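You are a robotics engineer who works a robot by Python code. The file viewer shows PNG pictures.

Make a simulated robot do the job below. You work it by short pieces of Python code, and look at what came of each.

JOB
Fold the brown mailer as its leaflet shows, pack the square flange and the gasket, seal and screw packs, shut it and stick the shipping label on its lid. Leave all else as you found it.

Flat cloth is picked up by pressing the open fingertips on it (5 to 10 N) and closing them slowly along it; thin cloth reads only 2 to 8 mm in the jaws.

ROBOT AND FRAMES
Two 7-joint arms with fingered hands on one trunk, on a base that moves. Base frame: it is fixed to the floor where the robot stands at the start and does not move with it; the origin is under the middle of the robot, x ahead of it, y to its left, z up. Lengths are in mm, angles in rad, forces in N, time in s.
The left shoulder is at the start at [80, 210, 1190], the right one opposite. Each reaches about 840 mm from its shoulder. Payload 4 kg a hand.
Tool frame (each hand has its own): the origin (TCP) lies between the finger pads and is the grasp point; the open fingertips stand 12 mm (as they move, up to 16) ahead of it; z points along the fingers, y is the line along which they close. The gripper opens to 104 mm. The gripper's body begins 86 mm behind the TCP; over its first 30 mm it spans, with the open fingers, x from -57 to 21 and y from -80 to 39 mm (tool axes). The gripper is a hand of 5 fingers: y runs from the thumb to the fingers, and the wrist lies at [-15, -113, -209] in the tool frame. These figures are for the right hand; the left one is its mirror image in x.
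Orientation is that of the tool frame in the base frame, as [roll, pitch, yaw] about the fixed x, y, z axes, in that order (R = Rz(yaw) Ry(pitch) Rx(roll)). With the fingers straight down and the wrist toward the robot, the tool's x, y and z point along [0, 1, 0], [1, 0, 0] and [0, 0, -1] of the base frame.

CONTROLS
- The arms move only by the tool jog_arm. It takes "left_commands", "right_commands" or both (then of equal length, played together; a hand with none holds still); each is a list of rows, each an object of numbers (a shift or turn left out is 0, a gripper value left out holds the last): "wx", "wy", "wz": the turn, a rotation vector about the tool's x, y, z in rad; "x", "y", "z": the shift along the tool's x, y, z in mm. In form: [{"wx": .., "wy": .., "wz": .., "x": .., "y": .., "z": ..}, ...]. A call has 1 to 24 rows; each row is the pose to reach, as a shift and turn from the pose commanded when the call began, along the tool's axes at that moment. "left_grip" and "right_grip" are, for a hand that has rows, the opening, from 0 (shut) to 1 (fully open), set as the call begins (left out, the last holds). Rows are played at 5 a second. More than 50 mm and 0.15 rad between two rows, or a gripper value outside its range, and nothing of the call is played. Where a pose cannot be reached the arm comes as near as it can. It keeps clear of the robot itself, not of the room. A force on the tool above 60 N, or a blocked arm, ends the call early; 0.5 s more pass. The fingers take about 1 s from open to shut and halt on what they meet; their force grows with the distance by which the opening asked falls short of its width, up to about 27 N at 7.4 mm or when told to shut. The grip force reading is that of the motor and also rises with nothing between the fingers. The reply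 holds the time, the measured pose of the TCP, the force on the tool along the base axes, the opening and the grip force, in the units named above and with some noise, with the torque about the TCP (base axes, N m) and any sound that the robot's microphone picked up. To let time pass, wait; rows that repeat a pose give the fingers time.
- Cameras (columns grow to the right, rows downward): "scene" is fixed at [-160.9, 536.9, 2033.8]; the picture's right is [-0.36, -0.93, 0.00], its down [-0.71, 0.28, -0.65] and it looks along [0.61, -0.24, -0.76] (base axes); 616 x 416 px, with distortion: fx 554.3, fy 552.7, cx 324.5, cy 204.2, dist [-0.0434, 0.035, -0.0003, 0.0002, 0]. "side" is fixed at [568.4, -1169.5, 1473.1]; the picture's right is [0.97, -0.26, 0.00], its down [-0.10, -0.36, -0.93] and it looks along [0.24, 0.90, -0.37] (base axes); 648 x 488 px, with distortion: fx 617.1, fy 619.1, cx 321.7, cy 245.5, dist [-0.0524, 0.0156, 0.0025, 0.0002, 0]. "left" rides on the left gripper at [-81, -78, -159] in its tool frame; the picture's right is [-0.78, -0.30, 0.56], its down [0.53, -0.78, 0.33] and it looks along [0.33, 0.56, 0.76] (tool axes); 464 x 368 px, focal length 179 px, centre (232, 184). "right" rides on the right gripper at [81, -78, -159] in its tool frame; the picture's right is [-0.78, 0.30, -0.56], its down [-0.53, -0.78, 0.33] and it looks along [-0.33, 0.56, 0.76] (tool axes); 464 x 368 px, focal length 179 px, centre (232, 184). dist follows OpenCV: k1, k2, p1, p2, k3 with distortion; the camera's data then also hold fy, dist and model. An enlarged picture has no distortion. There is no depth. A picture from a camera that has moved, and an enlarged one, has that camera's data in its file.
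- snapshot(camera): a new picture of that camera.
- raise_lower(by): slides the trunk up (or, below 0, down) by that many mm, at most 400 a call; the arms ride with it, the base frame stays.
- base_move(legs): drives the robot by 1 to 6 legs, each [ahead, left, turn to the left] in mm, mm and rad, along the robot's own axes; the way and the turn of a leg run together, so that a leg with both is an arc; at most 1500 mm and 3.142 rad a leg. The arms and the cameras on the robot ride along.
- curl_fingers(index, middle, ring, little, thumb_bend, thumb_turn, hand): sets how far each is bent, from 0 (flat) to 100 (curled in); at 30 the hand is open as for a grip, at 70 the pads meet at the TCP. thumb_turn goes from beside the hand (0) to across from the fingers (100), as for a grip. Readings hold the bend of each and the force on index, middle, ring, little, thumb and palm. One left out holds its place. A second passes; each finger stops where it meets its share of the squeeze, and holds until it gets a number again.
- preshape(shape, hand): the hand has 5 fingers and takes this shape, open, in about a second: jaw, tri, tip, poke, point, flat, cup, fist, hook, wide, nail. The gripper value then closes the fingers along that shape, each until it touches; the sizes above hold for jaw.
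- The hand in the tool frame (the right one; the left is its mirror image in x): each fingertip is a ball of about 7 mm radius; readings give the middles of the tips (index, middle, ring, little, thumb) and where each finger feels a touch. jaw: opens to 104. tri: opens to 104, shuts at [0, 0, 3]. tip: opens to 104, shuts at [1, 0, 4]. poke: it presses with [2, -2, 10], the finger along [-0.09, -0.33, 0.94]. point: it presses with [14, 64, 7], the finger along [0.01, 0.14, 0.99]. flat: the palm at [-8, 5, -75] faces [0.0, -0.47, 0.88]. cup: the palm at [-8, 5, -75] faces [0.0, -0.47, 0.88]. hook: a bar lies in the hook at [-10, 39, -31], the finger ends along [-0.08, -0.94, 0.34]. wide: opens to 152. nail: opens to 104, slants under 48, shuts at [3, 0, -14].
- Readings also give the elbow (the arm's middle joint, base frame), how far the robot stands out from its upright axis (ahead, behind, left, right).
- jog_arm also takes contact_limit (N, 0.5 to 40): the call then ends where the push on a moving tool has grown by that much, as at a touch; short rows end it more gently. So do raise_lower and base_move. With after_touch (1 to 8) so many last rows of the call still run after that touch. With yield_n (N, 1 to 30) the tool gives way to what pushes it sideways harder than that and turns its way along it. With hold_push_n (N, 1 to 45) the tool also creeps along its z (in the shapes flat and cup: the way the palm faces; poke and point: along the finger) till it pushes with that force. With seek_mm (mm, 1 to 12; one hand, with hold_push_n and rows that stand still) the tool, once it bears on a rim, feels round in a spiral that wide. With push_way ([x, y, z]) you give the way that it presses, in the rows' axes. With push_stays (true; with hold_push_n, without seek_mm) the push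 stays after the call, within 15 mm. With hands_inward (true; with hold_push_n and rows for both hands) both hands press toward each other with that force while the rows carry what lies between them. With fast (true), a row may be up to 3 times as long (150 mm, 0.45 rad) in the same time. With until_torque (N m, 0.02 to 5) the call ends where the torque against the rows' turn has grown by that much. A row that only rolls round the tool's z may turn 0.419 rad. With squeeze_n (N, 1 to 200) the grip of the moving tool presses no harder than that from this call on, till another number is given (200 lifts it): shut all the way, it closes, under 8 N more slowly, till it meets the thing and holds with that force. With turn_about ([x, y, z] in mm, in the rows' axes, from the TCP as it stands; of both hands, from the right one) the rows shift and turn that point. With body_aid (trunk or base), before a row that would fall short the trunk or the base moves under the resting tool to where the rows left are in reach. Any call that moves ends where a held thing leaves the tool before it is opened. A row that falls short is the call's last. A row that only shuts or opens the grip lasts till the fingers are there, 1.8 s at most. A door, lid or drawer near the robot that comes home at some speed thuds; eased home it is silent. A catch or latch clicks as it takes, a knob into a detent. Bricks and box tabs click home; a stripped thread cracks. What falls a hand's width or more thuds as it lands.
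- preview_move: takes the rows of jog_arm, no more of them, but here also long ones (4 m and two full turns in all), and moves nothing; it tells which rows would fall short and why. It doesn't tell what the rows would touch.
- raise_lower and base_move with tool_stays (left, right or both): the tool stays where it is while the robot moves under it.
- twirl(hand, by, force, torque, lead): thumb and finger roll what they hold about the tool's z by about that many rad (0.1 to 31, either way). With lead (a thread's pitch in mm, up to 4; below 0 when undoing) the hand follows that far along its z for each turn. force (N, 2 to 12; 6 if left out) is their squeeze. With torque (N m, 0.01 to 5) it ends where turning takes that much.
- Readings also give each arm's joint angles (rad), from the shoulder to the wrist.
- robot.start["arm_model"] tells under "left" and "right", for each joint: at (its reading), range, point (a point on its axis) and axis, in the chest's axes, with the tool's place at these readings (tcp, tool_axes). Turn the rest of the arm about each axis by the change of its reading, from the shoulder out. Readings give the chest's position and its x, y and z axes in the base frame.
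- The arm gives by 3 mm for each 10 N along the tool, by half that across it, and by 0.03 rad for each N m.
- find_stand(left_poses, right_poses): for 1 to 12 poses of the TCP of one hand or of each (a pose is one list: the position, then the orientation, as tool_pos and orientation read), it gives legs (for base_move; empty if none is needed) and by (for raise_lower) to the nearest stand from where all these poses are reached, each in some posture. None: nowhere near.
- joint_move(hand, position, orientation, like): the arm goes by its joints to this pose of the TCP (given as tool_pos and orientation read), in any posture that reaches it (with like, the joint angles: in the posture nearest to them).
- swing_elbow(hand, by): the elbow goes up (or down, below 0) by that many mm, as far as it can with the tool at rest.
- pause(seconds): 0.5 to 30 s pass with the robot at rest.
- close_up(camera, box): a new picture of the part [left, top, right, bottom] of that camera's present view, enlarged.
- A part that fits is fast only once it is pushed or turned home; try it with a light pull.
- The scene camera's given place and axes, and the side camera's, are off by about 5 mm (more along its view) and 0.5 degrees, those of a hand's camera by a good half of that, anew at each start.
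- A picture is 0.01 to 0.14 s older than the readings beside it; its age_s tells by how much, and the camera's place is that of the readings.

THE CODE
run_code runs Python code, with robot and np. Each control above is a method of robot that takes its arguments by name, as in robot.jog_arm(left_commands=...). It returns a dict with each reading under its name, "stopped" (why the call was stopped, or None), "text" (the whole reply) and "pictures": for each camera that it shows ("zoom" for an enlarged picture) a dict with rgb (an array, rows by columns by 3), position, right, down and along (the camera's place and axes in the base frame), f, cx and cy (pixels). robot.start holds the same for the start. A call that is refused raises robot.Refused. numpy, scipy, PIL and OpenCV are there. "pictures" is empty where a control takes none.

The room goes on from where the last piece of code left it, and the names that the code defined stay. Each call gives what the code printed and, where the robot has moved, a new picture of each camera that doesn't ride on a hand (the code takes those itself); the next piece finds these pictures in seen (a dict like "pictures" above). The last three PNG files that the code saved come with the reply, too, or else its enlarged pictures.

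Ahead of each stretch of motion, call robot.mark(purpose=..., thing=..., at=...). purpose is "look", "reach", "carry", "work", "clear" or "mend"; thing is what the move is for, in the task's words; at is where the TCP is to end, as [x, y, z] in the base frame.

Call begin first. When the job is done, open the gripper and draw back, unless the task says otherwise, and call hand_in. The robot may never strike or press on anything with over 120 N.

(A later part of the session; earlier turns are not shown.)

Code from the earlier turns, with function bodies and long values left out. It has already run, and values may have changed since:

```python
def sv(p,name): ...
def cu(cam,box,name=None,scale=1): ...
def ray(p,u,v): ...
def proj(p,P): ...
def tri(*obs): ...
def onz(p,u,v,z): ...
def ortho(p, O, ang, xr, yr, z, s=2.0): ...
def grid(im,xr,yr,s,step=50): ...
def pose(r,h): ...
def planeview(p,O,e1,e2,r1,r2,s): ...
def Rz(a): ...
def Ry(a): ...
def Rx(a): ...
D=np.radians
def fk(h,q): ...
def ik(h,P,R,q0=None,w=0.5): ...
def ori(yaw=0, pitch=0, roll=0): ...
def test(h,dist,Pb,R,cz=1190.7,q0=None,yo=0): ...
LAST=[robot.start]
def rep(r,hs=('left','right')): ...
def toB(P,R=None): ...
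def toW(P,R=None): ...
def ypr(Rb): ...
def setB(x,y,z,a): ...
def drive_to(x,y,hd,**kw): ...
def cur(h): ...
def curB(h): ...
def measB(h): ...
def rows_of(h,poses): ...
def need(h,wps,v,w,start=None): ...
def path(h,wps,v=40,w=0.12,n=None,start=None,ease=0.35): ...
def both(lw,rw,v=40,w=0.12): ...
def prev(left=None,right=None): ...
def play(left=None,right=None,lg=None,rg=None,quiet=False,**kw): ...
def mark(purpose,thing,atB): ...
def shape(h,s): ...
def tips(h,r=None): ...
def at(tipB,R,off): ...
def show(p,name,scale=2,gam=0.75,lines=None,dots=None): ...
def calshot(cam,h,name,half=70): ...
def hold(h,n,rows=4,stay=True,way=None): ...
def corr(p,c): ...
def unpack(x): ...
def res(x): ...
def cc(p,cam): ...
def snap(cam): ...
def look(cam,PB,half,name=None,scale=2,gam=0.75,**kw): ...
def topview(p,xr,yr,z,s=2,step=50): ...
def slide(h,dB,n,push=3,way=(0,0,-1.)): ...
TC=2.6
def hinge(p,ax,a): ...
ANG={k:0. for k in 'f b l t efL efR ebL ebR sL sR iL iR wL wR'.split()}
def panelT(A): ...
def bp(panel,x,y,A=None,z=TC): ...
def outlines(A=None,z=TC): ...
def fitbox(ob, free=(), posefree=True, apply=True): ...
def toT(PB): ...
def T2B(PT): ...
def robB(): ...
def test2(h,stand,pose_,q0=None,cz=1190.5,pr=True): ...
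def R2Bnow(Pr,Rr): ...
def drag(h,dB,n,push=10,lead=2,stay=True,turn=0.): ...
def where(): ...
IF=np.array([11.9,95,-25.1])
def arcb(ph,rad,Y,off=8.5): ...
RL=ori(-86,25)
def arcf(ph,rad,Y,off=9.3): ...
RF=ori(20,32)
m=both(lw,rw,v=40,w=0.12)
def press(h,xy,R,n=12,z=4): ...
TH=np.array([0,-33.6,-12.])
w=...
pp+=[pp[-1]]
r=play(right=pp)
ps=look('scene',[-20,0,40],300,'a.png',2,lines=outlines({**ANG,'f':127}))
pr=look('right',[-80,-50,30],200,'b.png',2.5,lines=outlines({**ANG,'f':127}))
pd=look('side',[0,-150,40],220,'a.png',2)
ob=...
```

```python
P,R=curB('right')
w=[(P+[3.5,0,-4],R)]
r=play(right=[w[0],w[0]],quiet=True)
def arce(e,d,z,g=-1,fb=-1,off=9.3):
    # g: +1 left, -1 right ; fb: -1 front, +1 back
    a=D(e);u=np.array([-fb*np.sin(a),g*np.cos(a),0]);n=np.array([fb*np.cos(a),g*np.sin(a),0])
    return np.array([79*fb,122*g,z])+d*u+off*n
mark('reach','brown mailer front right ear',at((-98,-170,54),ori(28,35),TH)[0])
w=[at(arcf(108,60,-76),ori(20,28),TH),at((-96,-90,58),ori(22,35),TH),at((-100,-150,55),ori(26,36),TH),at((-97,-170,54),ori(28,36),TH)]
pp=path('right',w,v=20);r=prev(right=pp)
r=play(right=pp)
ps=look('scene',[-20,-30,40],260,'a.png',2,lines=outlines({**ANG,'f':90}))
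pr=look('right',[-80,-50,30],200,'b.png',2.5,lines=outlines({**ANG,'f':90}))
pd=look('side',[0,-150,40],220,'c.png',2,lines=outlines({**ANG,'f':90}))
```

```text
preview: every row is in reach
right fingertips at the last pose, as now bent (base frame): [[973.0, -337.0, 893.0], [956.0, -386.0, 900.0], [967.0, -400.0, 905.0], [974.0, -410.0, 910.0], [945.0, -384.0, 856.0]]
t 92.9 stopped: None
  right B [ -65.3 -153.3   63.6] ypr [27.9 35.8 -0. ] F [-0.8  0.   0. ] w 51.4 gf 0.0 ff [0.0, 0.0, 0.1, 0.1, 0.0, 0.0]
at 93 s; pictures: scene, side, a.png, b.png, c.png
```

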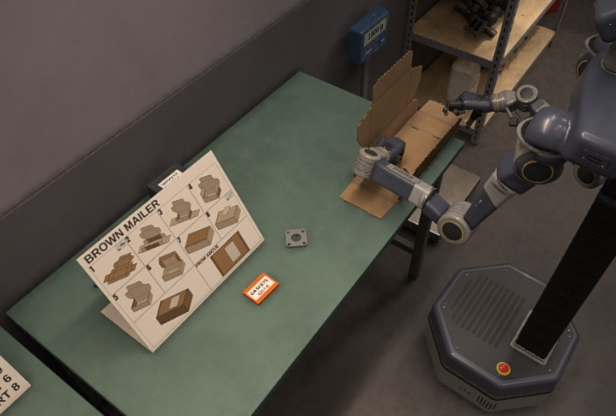

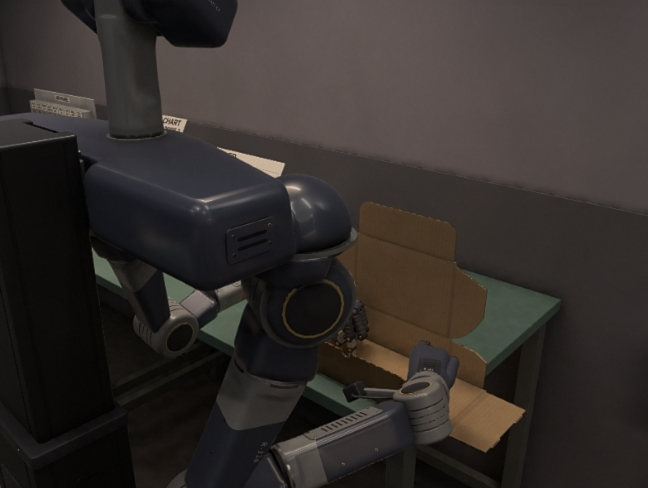

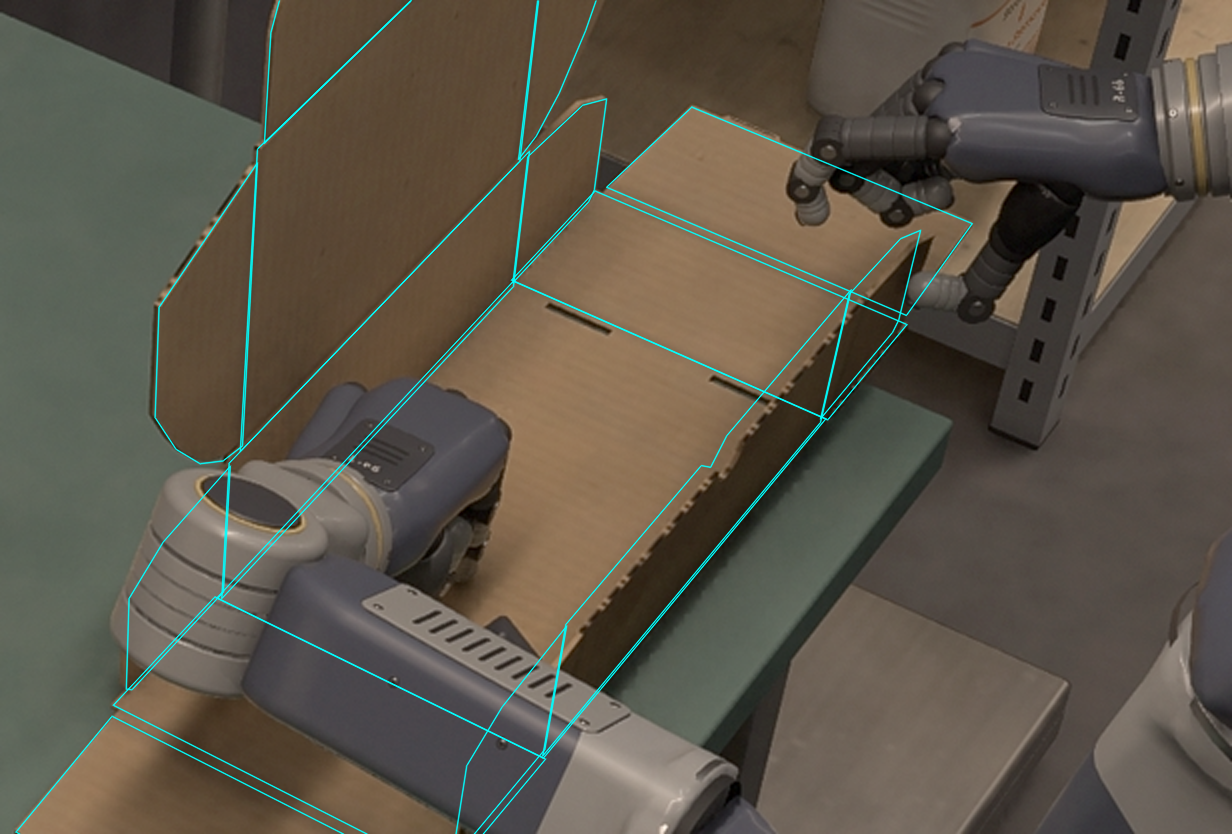

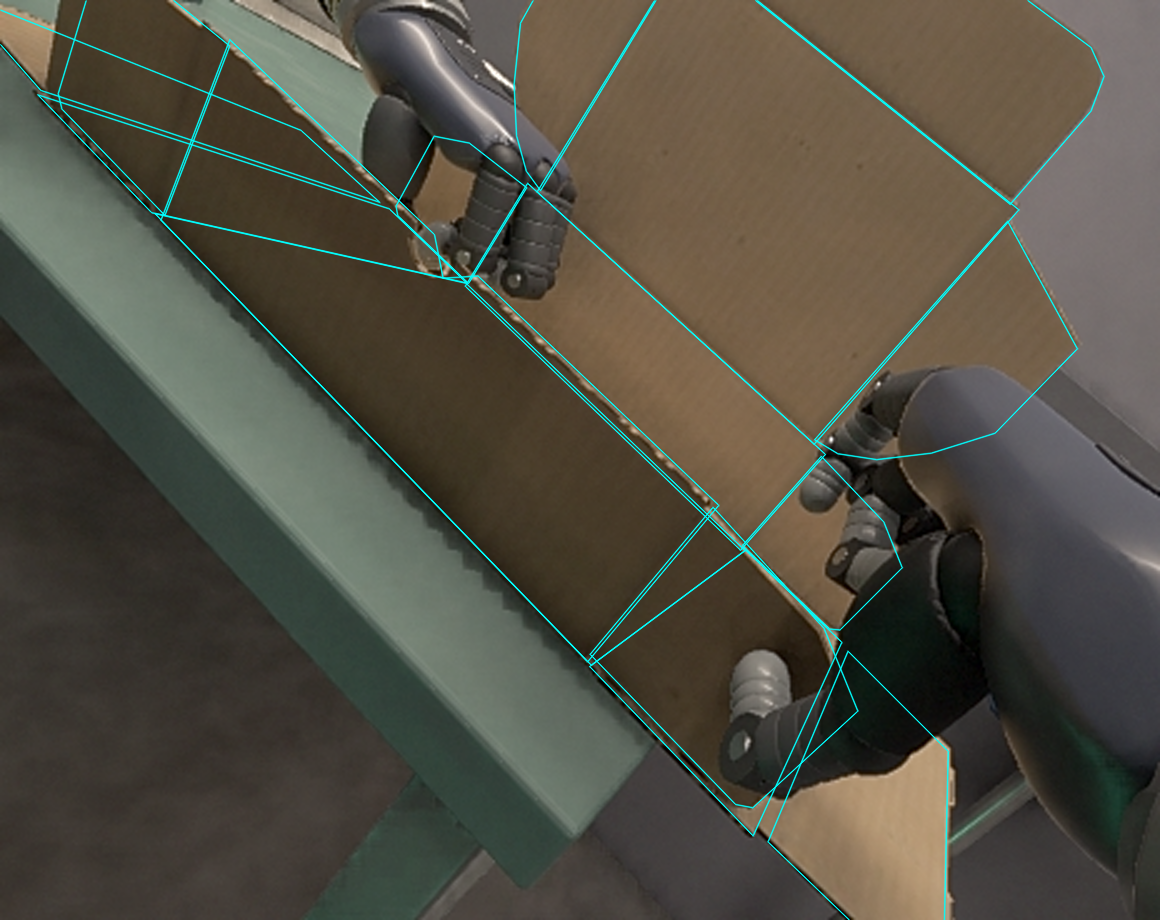

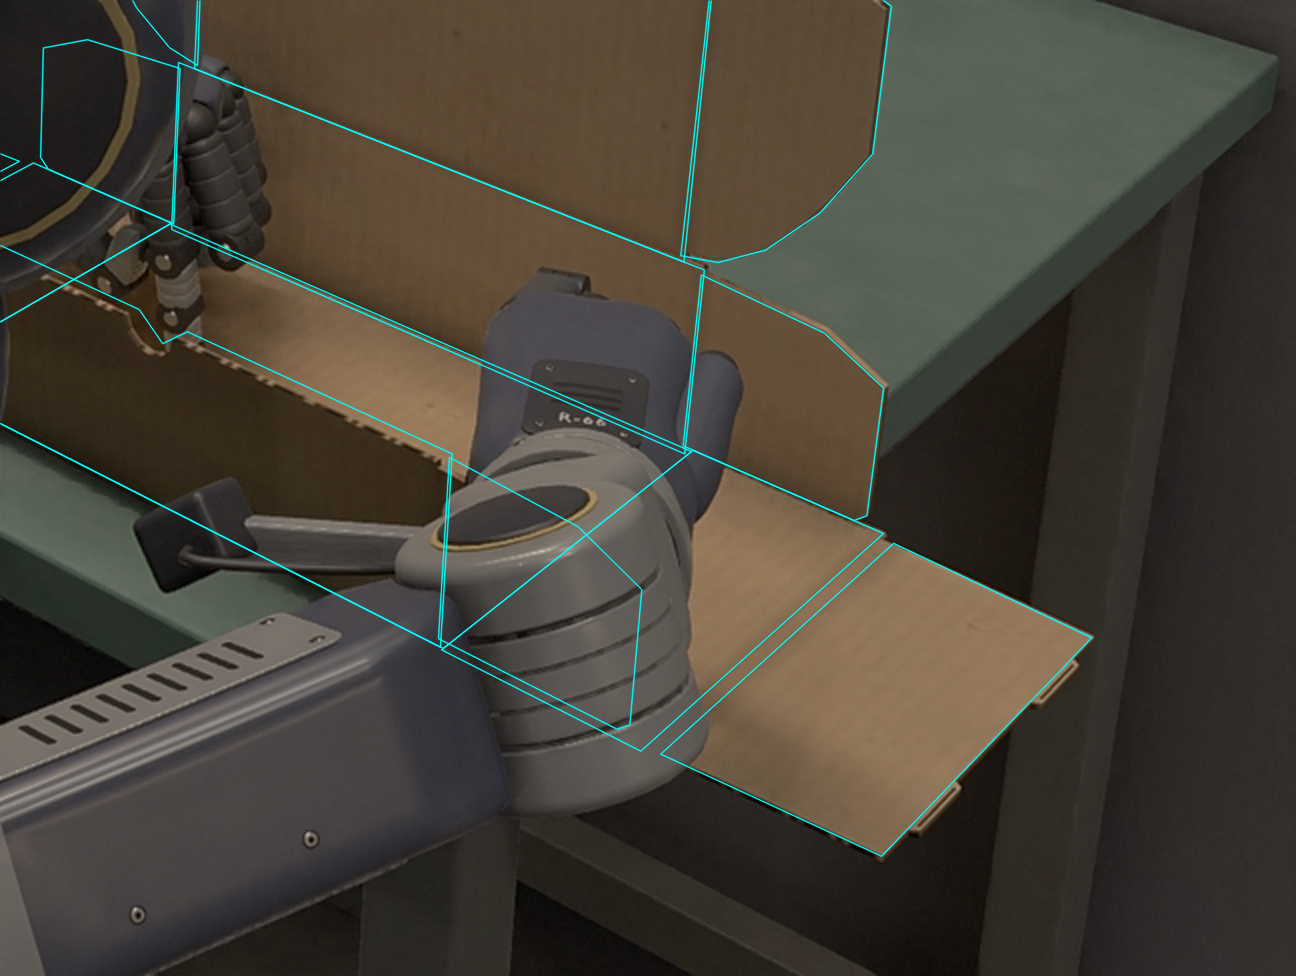

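```python
ob=[(ps,2,'base',41.8,-119.2,TC,579,319),(ps,2,'iR',73,-283.6,TC,692,106),(ps,2,'wL',279.5,181.6,0,156,303),(ps,2,'f',-155.4,11,TC/2,716,477),(ps,2,'f',-155.4,-11,TC/2,741,446),(ps,2,'efR',-138,-196.5,0,933,238),
(pd,2,'f',-155.4,11,TC/2,129,311),(pd,2,'f',-155.4,-11,TC/2,170,336),(pd,2,'iR',73,-283.6,TC,1092,637),(pd,2,'iR',-73,-283.6,TC,882,855),(pd,2,'ebR',138,-196.5,TC,884,388),
(pr,2.5,'f',-155.4,-123,TC/2,712,503),(pr,2.5,'f',-155.4,123,TC/2,222,39)]
ANG.update(f=86)
fitbox(ob,['f','b'])
print(LAST[0]['time_s'])
```

```text
shift [ 1.81 -0.08] turn -0.41 {'f': np.float64(85.6), 'b': np.float64(89.6)} res [1.  0.2 0.4 2.9 2.3 0.6 1.4 2.1 0.5 0.8 0.5 1.8 3.9]
92.9
at 93 s; pictures: none, as the robot has not moved
```

```python
w=[at(arce(e,d,54),ori(yw,pt),TH) for e,d,yw,pt in [(0,48,30,36),(25,48,36,36),(50,48,45,36),(75,48,55,36),(100,48,66,36),(118,48,73,36),(135,48,78,36)]]
mark('work','brown mailer front right ear',w[-1][0])
pp=path('right',w,v=12,w=0.09);pp+=[pp[-1]]*2
r=prev(right=pp)
if 'every row' in r['text']:
    r=play(right=pp)
    print(tips('right')[[0,4]],r.get('right_touch'),r['left_force'])
    ps=look('scene',[-20,-60,40],200,'a.png',2,lines=outlines({**ANG,'efR':130}))
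    pr=look('right',[-50,-90,30],150,'b.png',2.5,lines=outlines({**ANG,'efR':130}))
```

```text
preview: every row is in reach
right fingertips at the last pose, as now bent (base frame): [[937.0, -238.0, 892.0], [963.0, -283.0, 900.0], [981.0, -284.0, 905.0], [993.0, -285.0, 910.0], [956.0, -290.0, 854.0]]
t 96.3 stopped: None
  right B [-30.1 -60.9  62.5] ypr [78.  35.7 -0. ] F [ 1.1 -0.9  1.4] w 51.4 gf 0.1 ff [0.0, 0.1, 0.0, 0.1, 1.0, 0.0]
[[-26.13 -40.65  90.74]
 [-38.41 -94.63  52.77]] [None, None, None, None, [6.9, -29.8, -5.4]] [4.4, -2.4, 18.8]
at 96 s; pictures: scene, side, a.png, b.png
```

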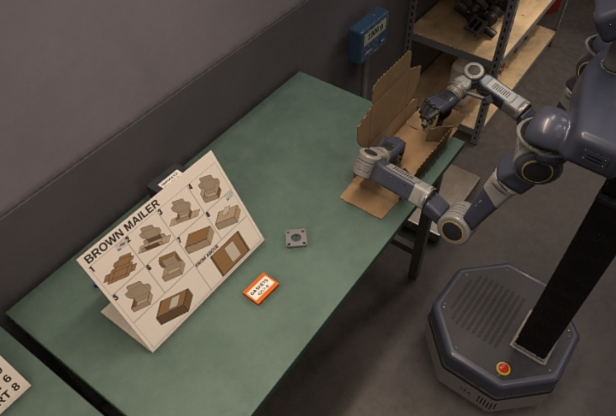

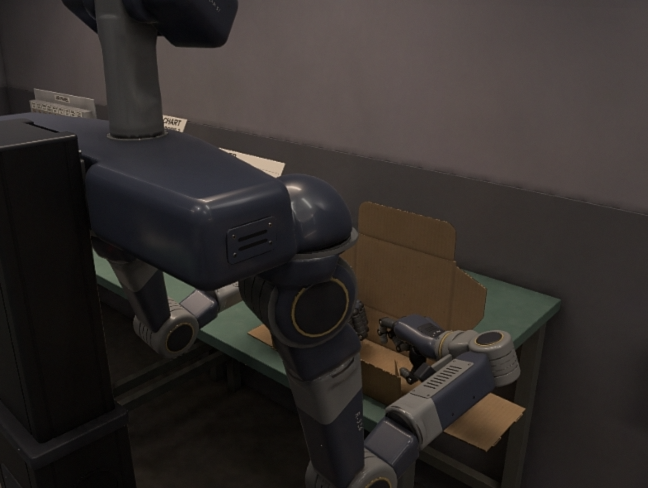

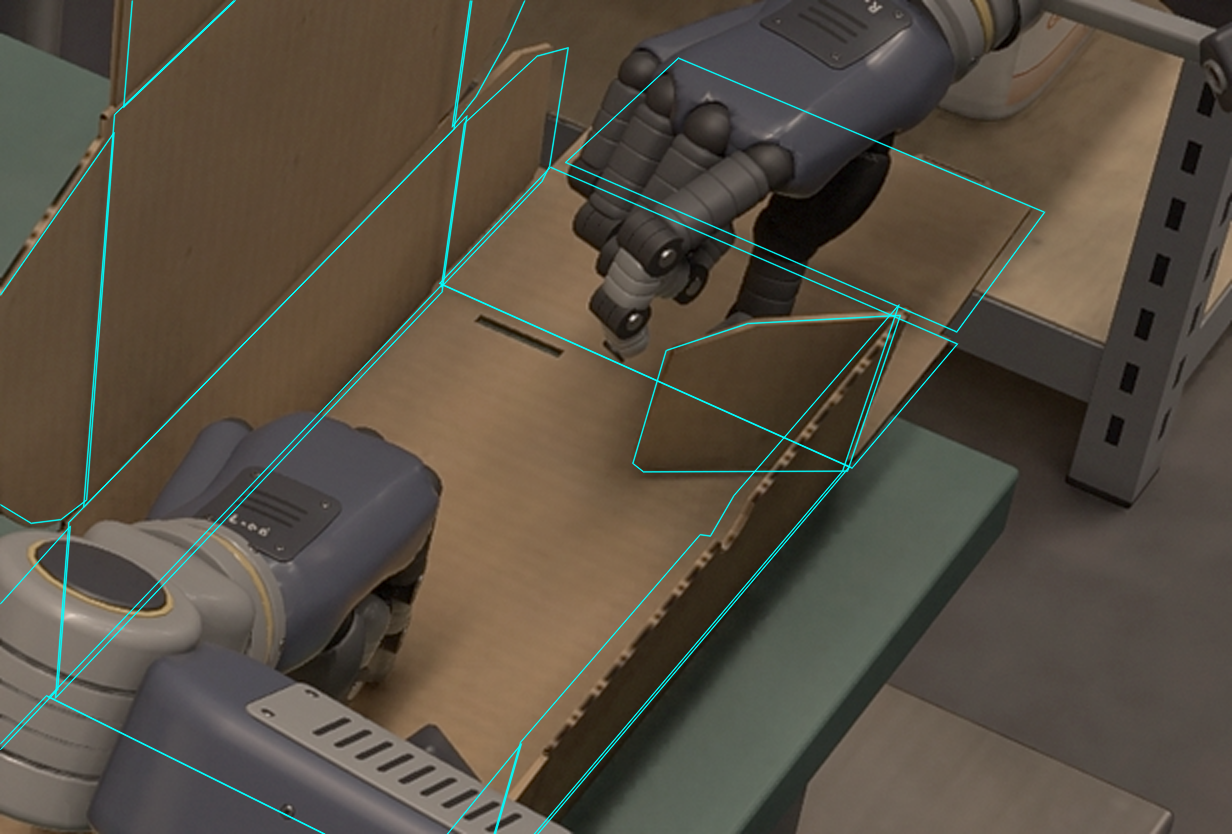

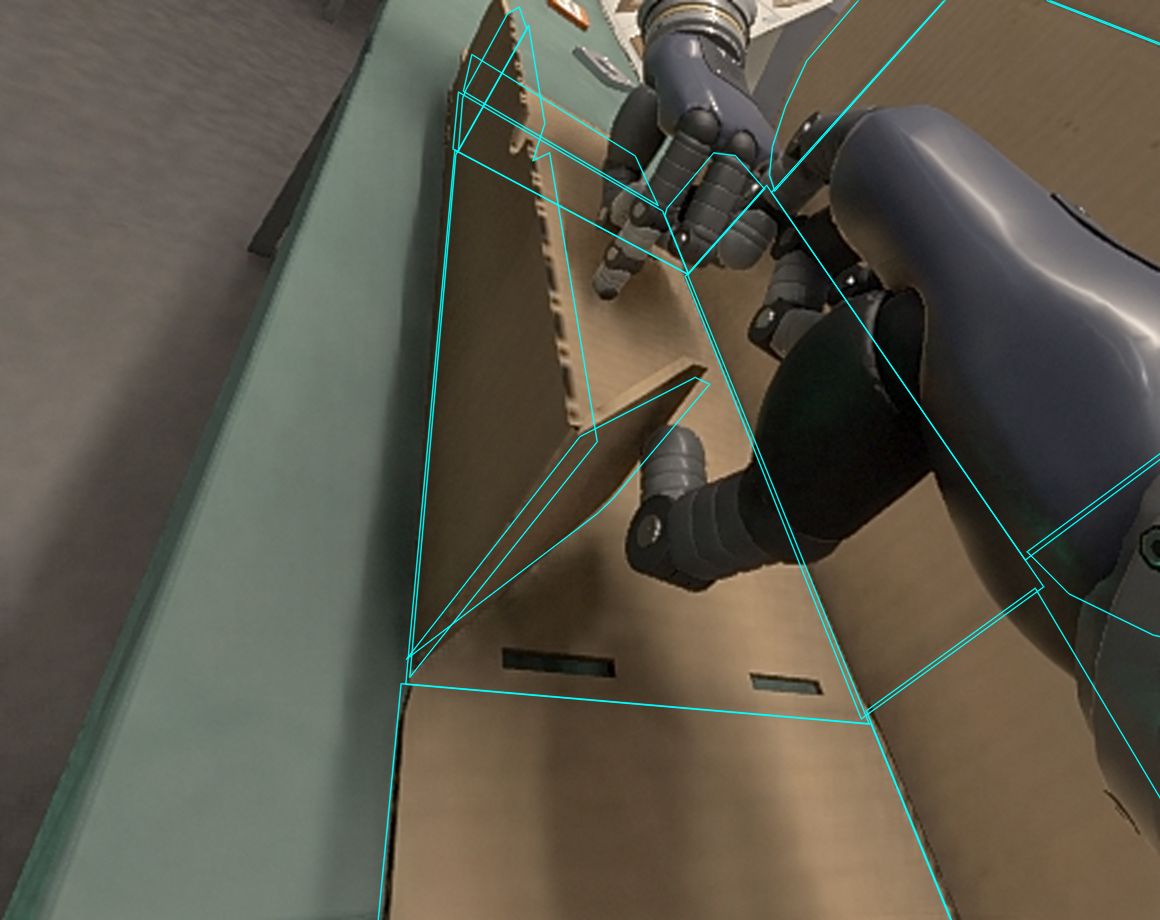

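```python
mark('reach','brown mailer back right ear',at((100,-172,58),ori(82,13,6),IF)[0])
w=[at((-28,-125,56),ori(79,33),TH),at((-15,-215,50),ori(80,24),TH),at((0,-300,34),ori(81,16,3),TH)]
r=play(right=path('right',w,v=40))
r=robot.curl_fingers(index=0,hand='right');LAST[0]=r;print(r['right_fingertips'],r['right_bend'])
RP=ori(82,13,6)
w=[at((55,-222,60),RP,IF),at((100,-215,59),RP,IF),at((104,-178,58),RP,IF)]
pp=path('right',w,v=25);r=prev(right=pp)
ps=look('scene',[0,-60,40],220,'a.png',2,lines=outlines({**ANG,'efR':90}))
pr=look('right',[0,-100,30],250,'b.png',2.5,lines=outlines({**ANG,'efR':90}))
print(tips('right'))
```

```text
t 98.6 stopped: None
  right B [   8.6 -264.3   31.7] ypr [80.6 15.9  3.2] F [ 0.3  0.1 -0.3] w 52.5 gf 0.0 ff [0.1, 0.0, 0.0, 0.0, 0.0, 0.0]
[[9.4, 63.9, -8.8], [-8.5, -4.0, -46.6], [-25.1, -7.4, -55.3], [-35.7, -8.4, -61.9], [1.1, -33.9, -12.4]] [30.0, 93.0, 95.0, 96.0, 38.0, 100.0]
preview: right hand would fall short: row 4, 5, 6, 7 (row 4: joint 4 at its end (1 is at the shoulder); short by 7.0 mm and 0.0 rad; the last pose is in reach with the trunk moved by -50.0 mm; with body_aid the robot looks for a place from which the rows are in reach)
right fingertips at the last pose, as now bent (base frame): [[1133.0, -307.0, 835.0], [1183.0, -366.0, 855.0], [1200.0, -363.0, 861.0], [1212.0, -360.0, 866.0], [1180.0, -391.0, 816.0]]
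[[   9.75 -204.84   58.15]
 [  17.   -282.49   74.79]
 [  32.92 -290.63   81.34]
 [  43.28 -295.02   86.85]
 [   2.52 -299.82   34.22]]
at 100 s; pictures: scene, side, a.png, b.png
```

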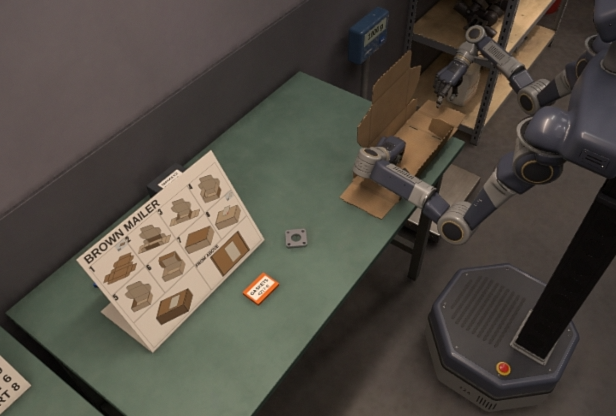

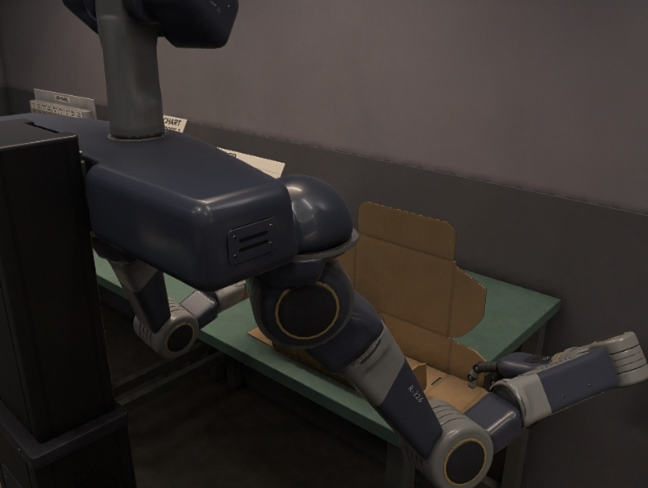

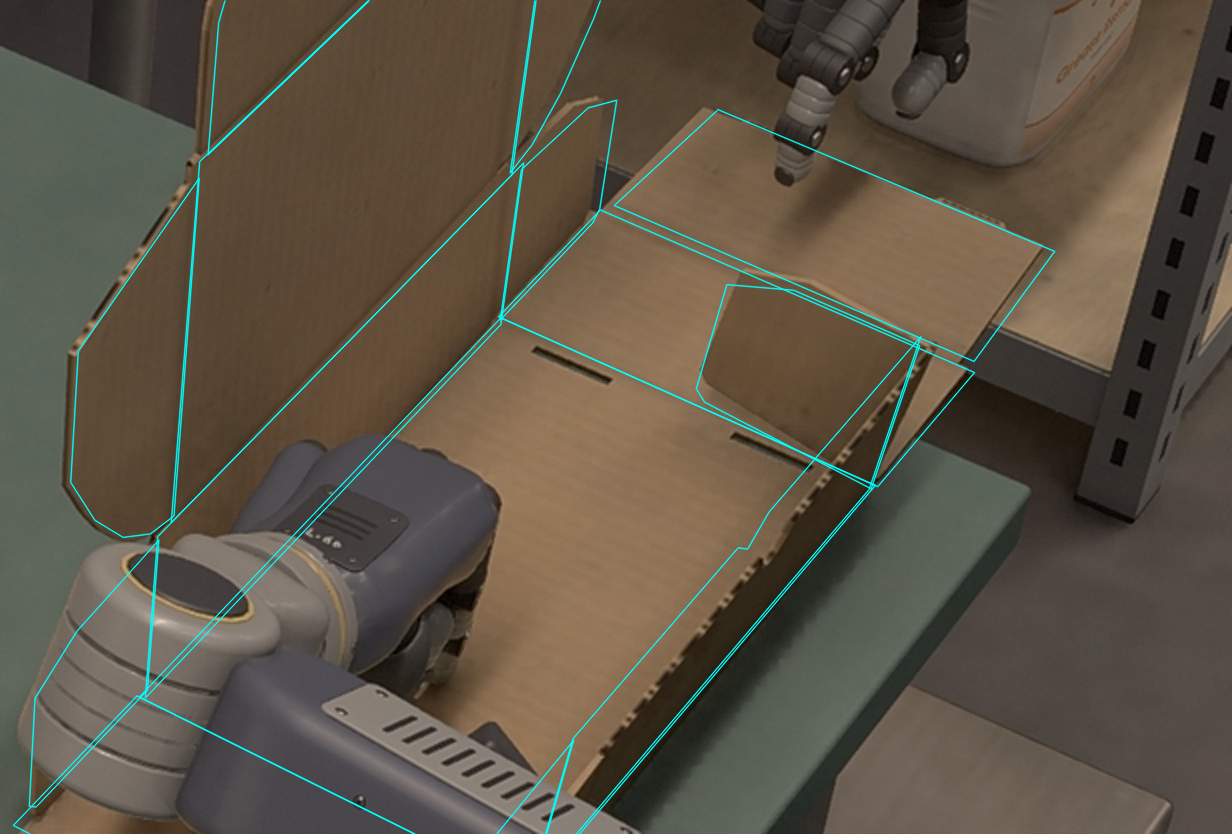

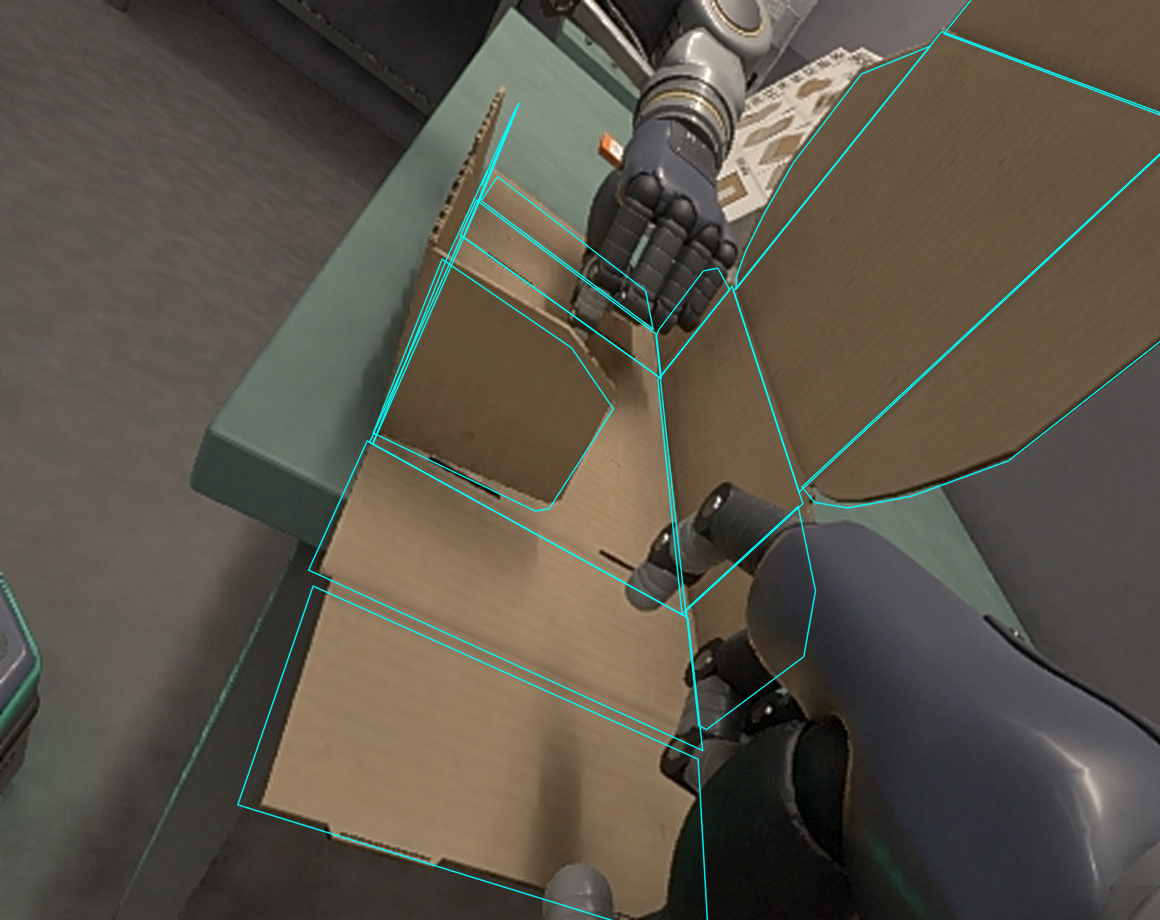

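```python
ob=[(ps,2,'base',41.8,-119.2,TC,571,366),(ps,2,'iR',73,-283.6,TC,706,107),(ps,2,'iR',-73,-283.6,TC,1044,246),(ps,2,'wL',279.5,181.6,0,68,352),(ps,2,'f',-155.4,11,TC/2,760,562),(ps,2,'f',-155.4,-11,TC/2,790,525),(ps,2,'efR',-138,-196.5,TC,742,272),(ps,2,'f',-155.4,-123,TC/2,934,346),(ps,2,'ebR',138,-196.5,TC,600,99),(ps,2,'l',311,114.5,TC/2,191,157),
(pr,2.5,'f',-155.4,-123,TC/2,434,243),(pr,2.5,'efR',-138,-196.5,0,614,388),(pr,2.5,'iR',-73,-283.6,TC,261,802),(pr,2.5,'sR',-80,-202.5,TC,320,568),(pr,2.5,'b',156,-114.5,TC,808,485)]
ANG.update(efR=88)
fitbox(ob,['f','b','efR'])
where()
```

```text
shift [1.05 1.84] turn 0.70 {'f': np.float64(79.3), 'b': np.float64(89.3), 'efR': np.float64(88.5)} res [0.6 0.9 0.9 0.4 0.5 0.4 0.5 1.1 1.6 2.1 3.1 0.7 1.3 1.5 3.7]
box in table frame [127.3 161.5   0. ] yaw vs table -0.3 corner in B [-126. -162.    0.] robot (array([-494.49,    7.94]), np.float64(-2.0078340404467))
at 100 s; pictures: none, as the robot has not moved
```

```python
RP=ori(70,3,4)
w0=[at((50,-222,46),ori(74,8,4),IF),at((98,-212,36),RP,IF),at((101,-184,35),RP,IF)]
w=[at(arce(e,d,35,-1,1,off=o),ori(yw,3,4),IF) for e,d,yw,o in [(5,58,70,8.5),(25,55,70,8),(50,52,71,7),(75,50,72,7),(100,50,72,7),(118,50,72,7),(131,50,72,7)]]
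p0=path('right',w0,v=25);pp=path('right',w,v=12,w=0.09,start=w0[-1]);pp+=[pp[-1]]*2
r=prev(right=w0+w)
if 'every row' in r['text']:
    r=play(right=p0);print(r['right_fingertips'][0],tips('right')[0])
    if not r['stopped'] and max(r['right_finger forces'])<1:
        mark('work','brown mailer back right ear',w[-1][0])
        r=play(right=pp)
        print(tips('right')[[0,4]],r.get('right_touch'),r['left_force'])
    ps=look('scene',[20,-60,60],220,'a.png',2,lines=outlines({**ANG,'ebR':130}))
    pr=look('right',[20,-90,30],200,'b.png',2.5,lines=outlines({**ANG,'ebR':130}))
```

```text
preview: every row is in reach
right fingertips at the last pose, as now bent (base frame): [[1029.0, -275.0, 817.0], [1067.0, -337.0, 851.0], [1084.0, -335.0, 857.0], [1096.0, -334.0, 863.0], [1063.0, -367.0, 815.0]]
t 101.6 stopped: None
  right B [  79.9 -274.5    5.4] ypr [70.1  2.8  4. ] F [ 0.6 -0.2  0.4] w 116.7 gf 0.1 ff [0.0, 0.0, 0.0, 0.0, 0.0, 0.1]
[11.3, 95.5, -23.7] [ 102.87 -182.65   34.52]
t 105.1 stopped: None
  right B [  18.3 -185.6    3.2] ypr [72.2  2.8  4.1] F [-1.  -0.8 -0.4] w 110.9 gf 0.5 ff [0.9, 0.1, 0.0, 0.0, 0.1, 0.1]
[[  39.58  -98.06   27.49]
 [   8.31 -218.7    14.63]] [[4.4, 100.4, -17.7], None, None, None, None] [4.3, -1.5, 18.2]
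at 105 s; pictures: scene, side, a.png, b.png
```

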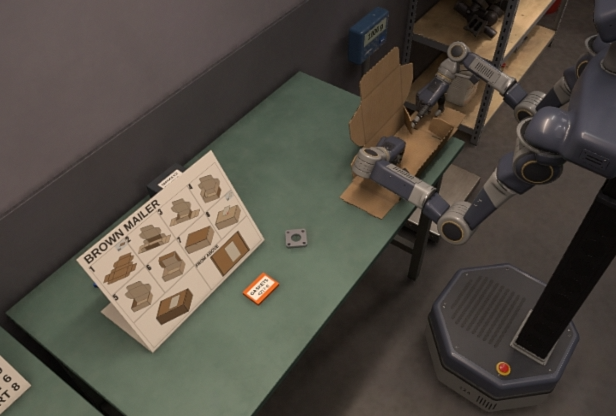

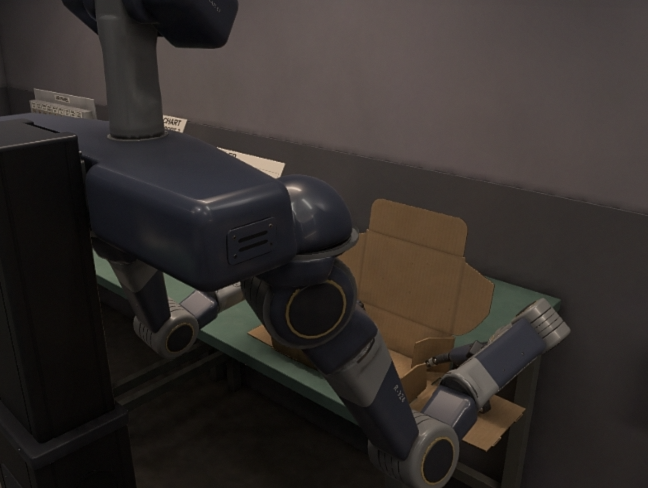

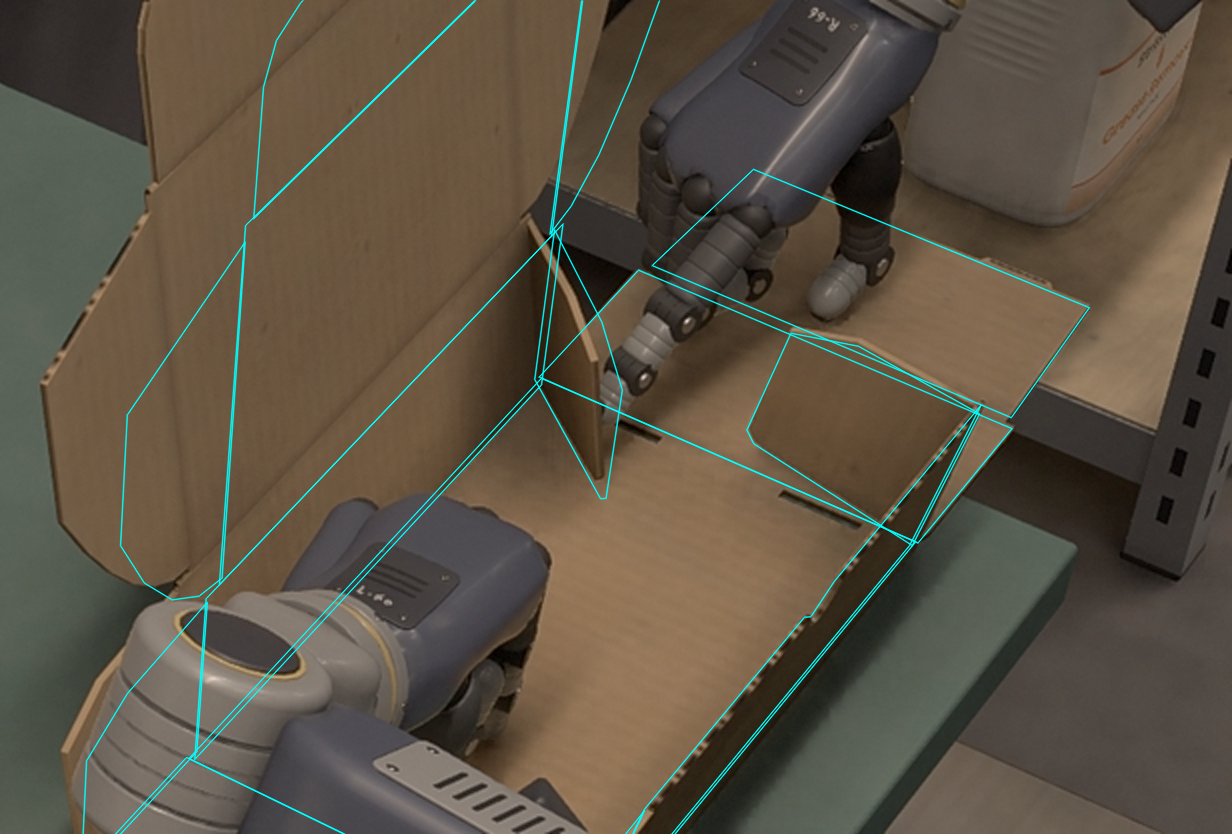

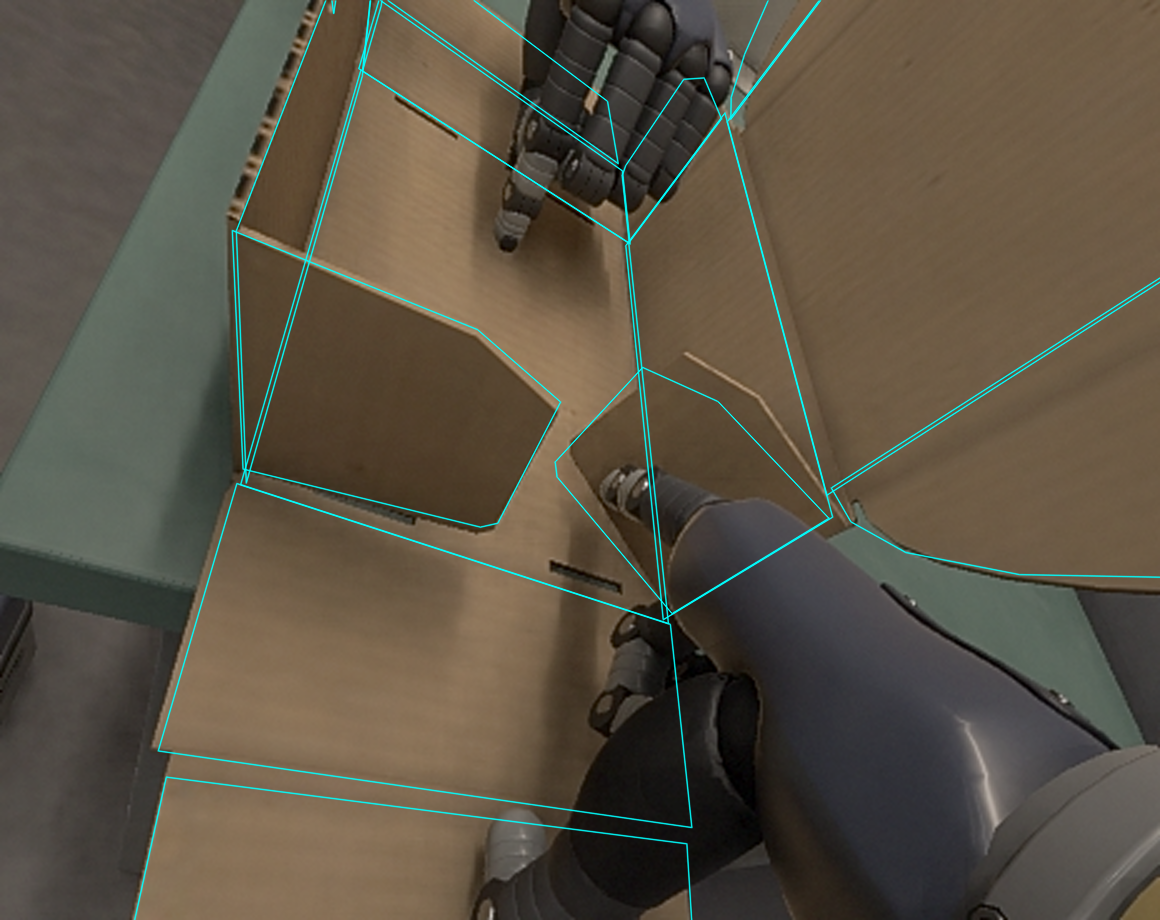

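```python
JT=np.array([6,58.5,3.])   # index tip, jaw open
w=[at((28,-140,40),ori(70,5,3),IF),at((5,-215,52),ori(64,16,0),IF),at((-8,-280,48),ori(58,32,0),IF)]
mark('reach','brown mailer right side flap',at((-20,-272,-12),ori(56,52),JT)[0])
r=play(right=path('right',w,v=35,w=0.12))
shape('right','jaw')
ps=look('scene',[20,-60,60],260,'a.png',2,lines=outlines({**ANG,'ebR':90,'b':85}))
pr=look('right',[20,-90,30],250,'b.png',2.5,lines=outlines({**ANG,'ebR':90,'b':85}))
print(tips('right'))
```

```text
t 107.1 stopped: None
  right B [ -34.6 -343.4  -22.3] ypr [57.8 31.7  0.3] F [-0.1 -0.2 -1.1] w 119.6 gf 0.1 ff [0.1, 0.0, 0.0, 0.0, 0.1, 0.1]
right jaw [[6.7, 59.3, 2.8], [-11.4, 53.3, 4.6], [-26.9, 51.4, 1.9], [-44.2, 46.6, -13.4], [0.0, -58.2, 2.1]] [29.0, 35.0, 36.0, 41.0, 34.0, 97.0] 95.9
[[ -12.49 -294.93    4.51]
 [   0.63 -308.05   -0.22]
 [  12.17 -318.84    1.05]
 [  20.47 -338.27   11.53]
 [ -60.25 -383.66  -56.29]]
at 111 s; pictures: scene, side, a.png, b.png
```

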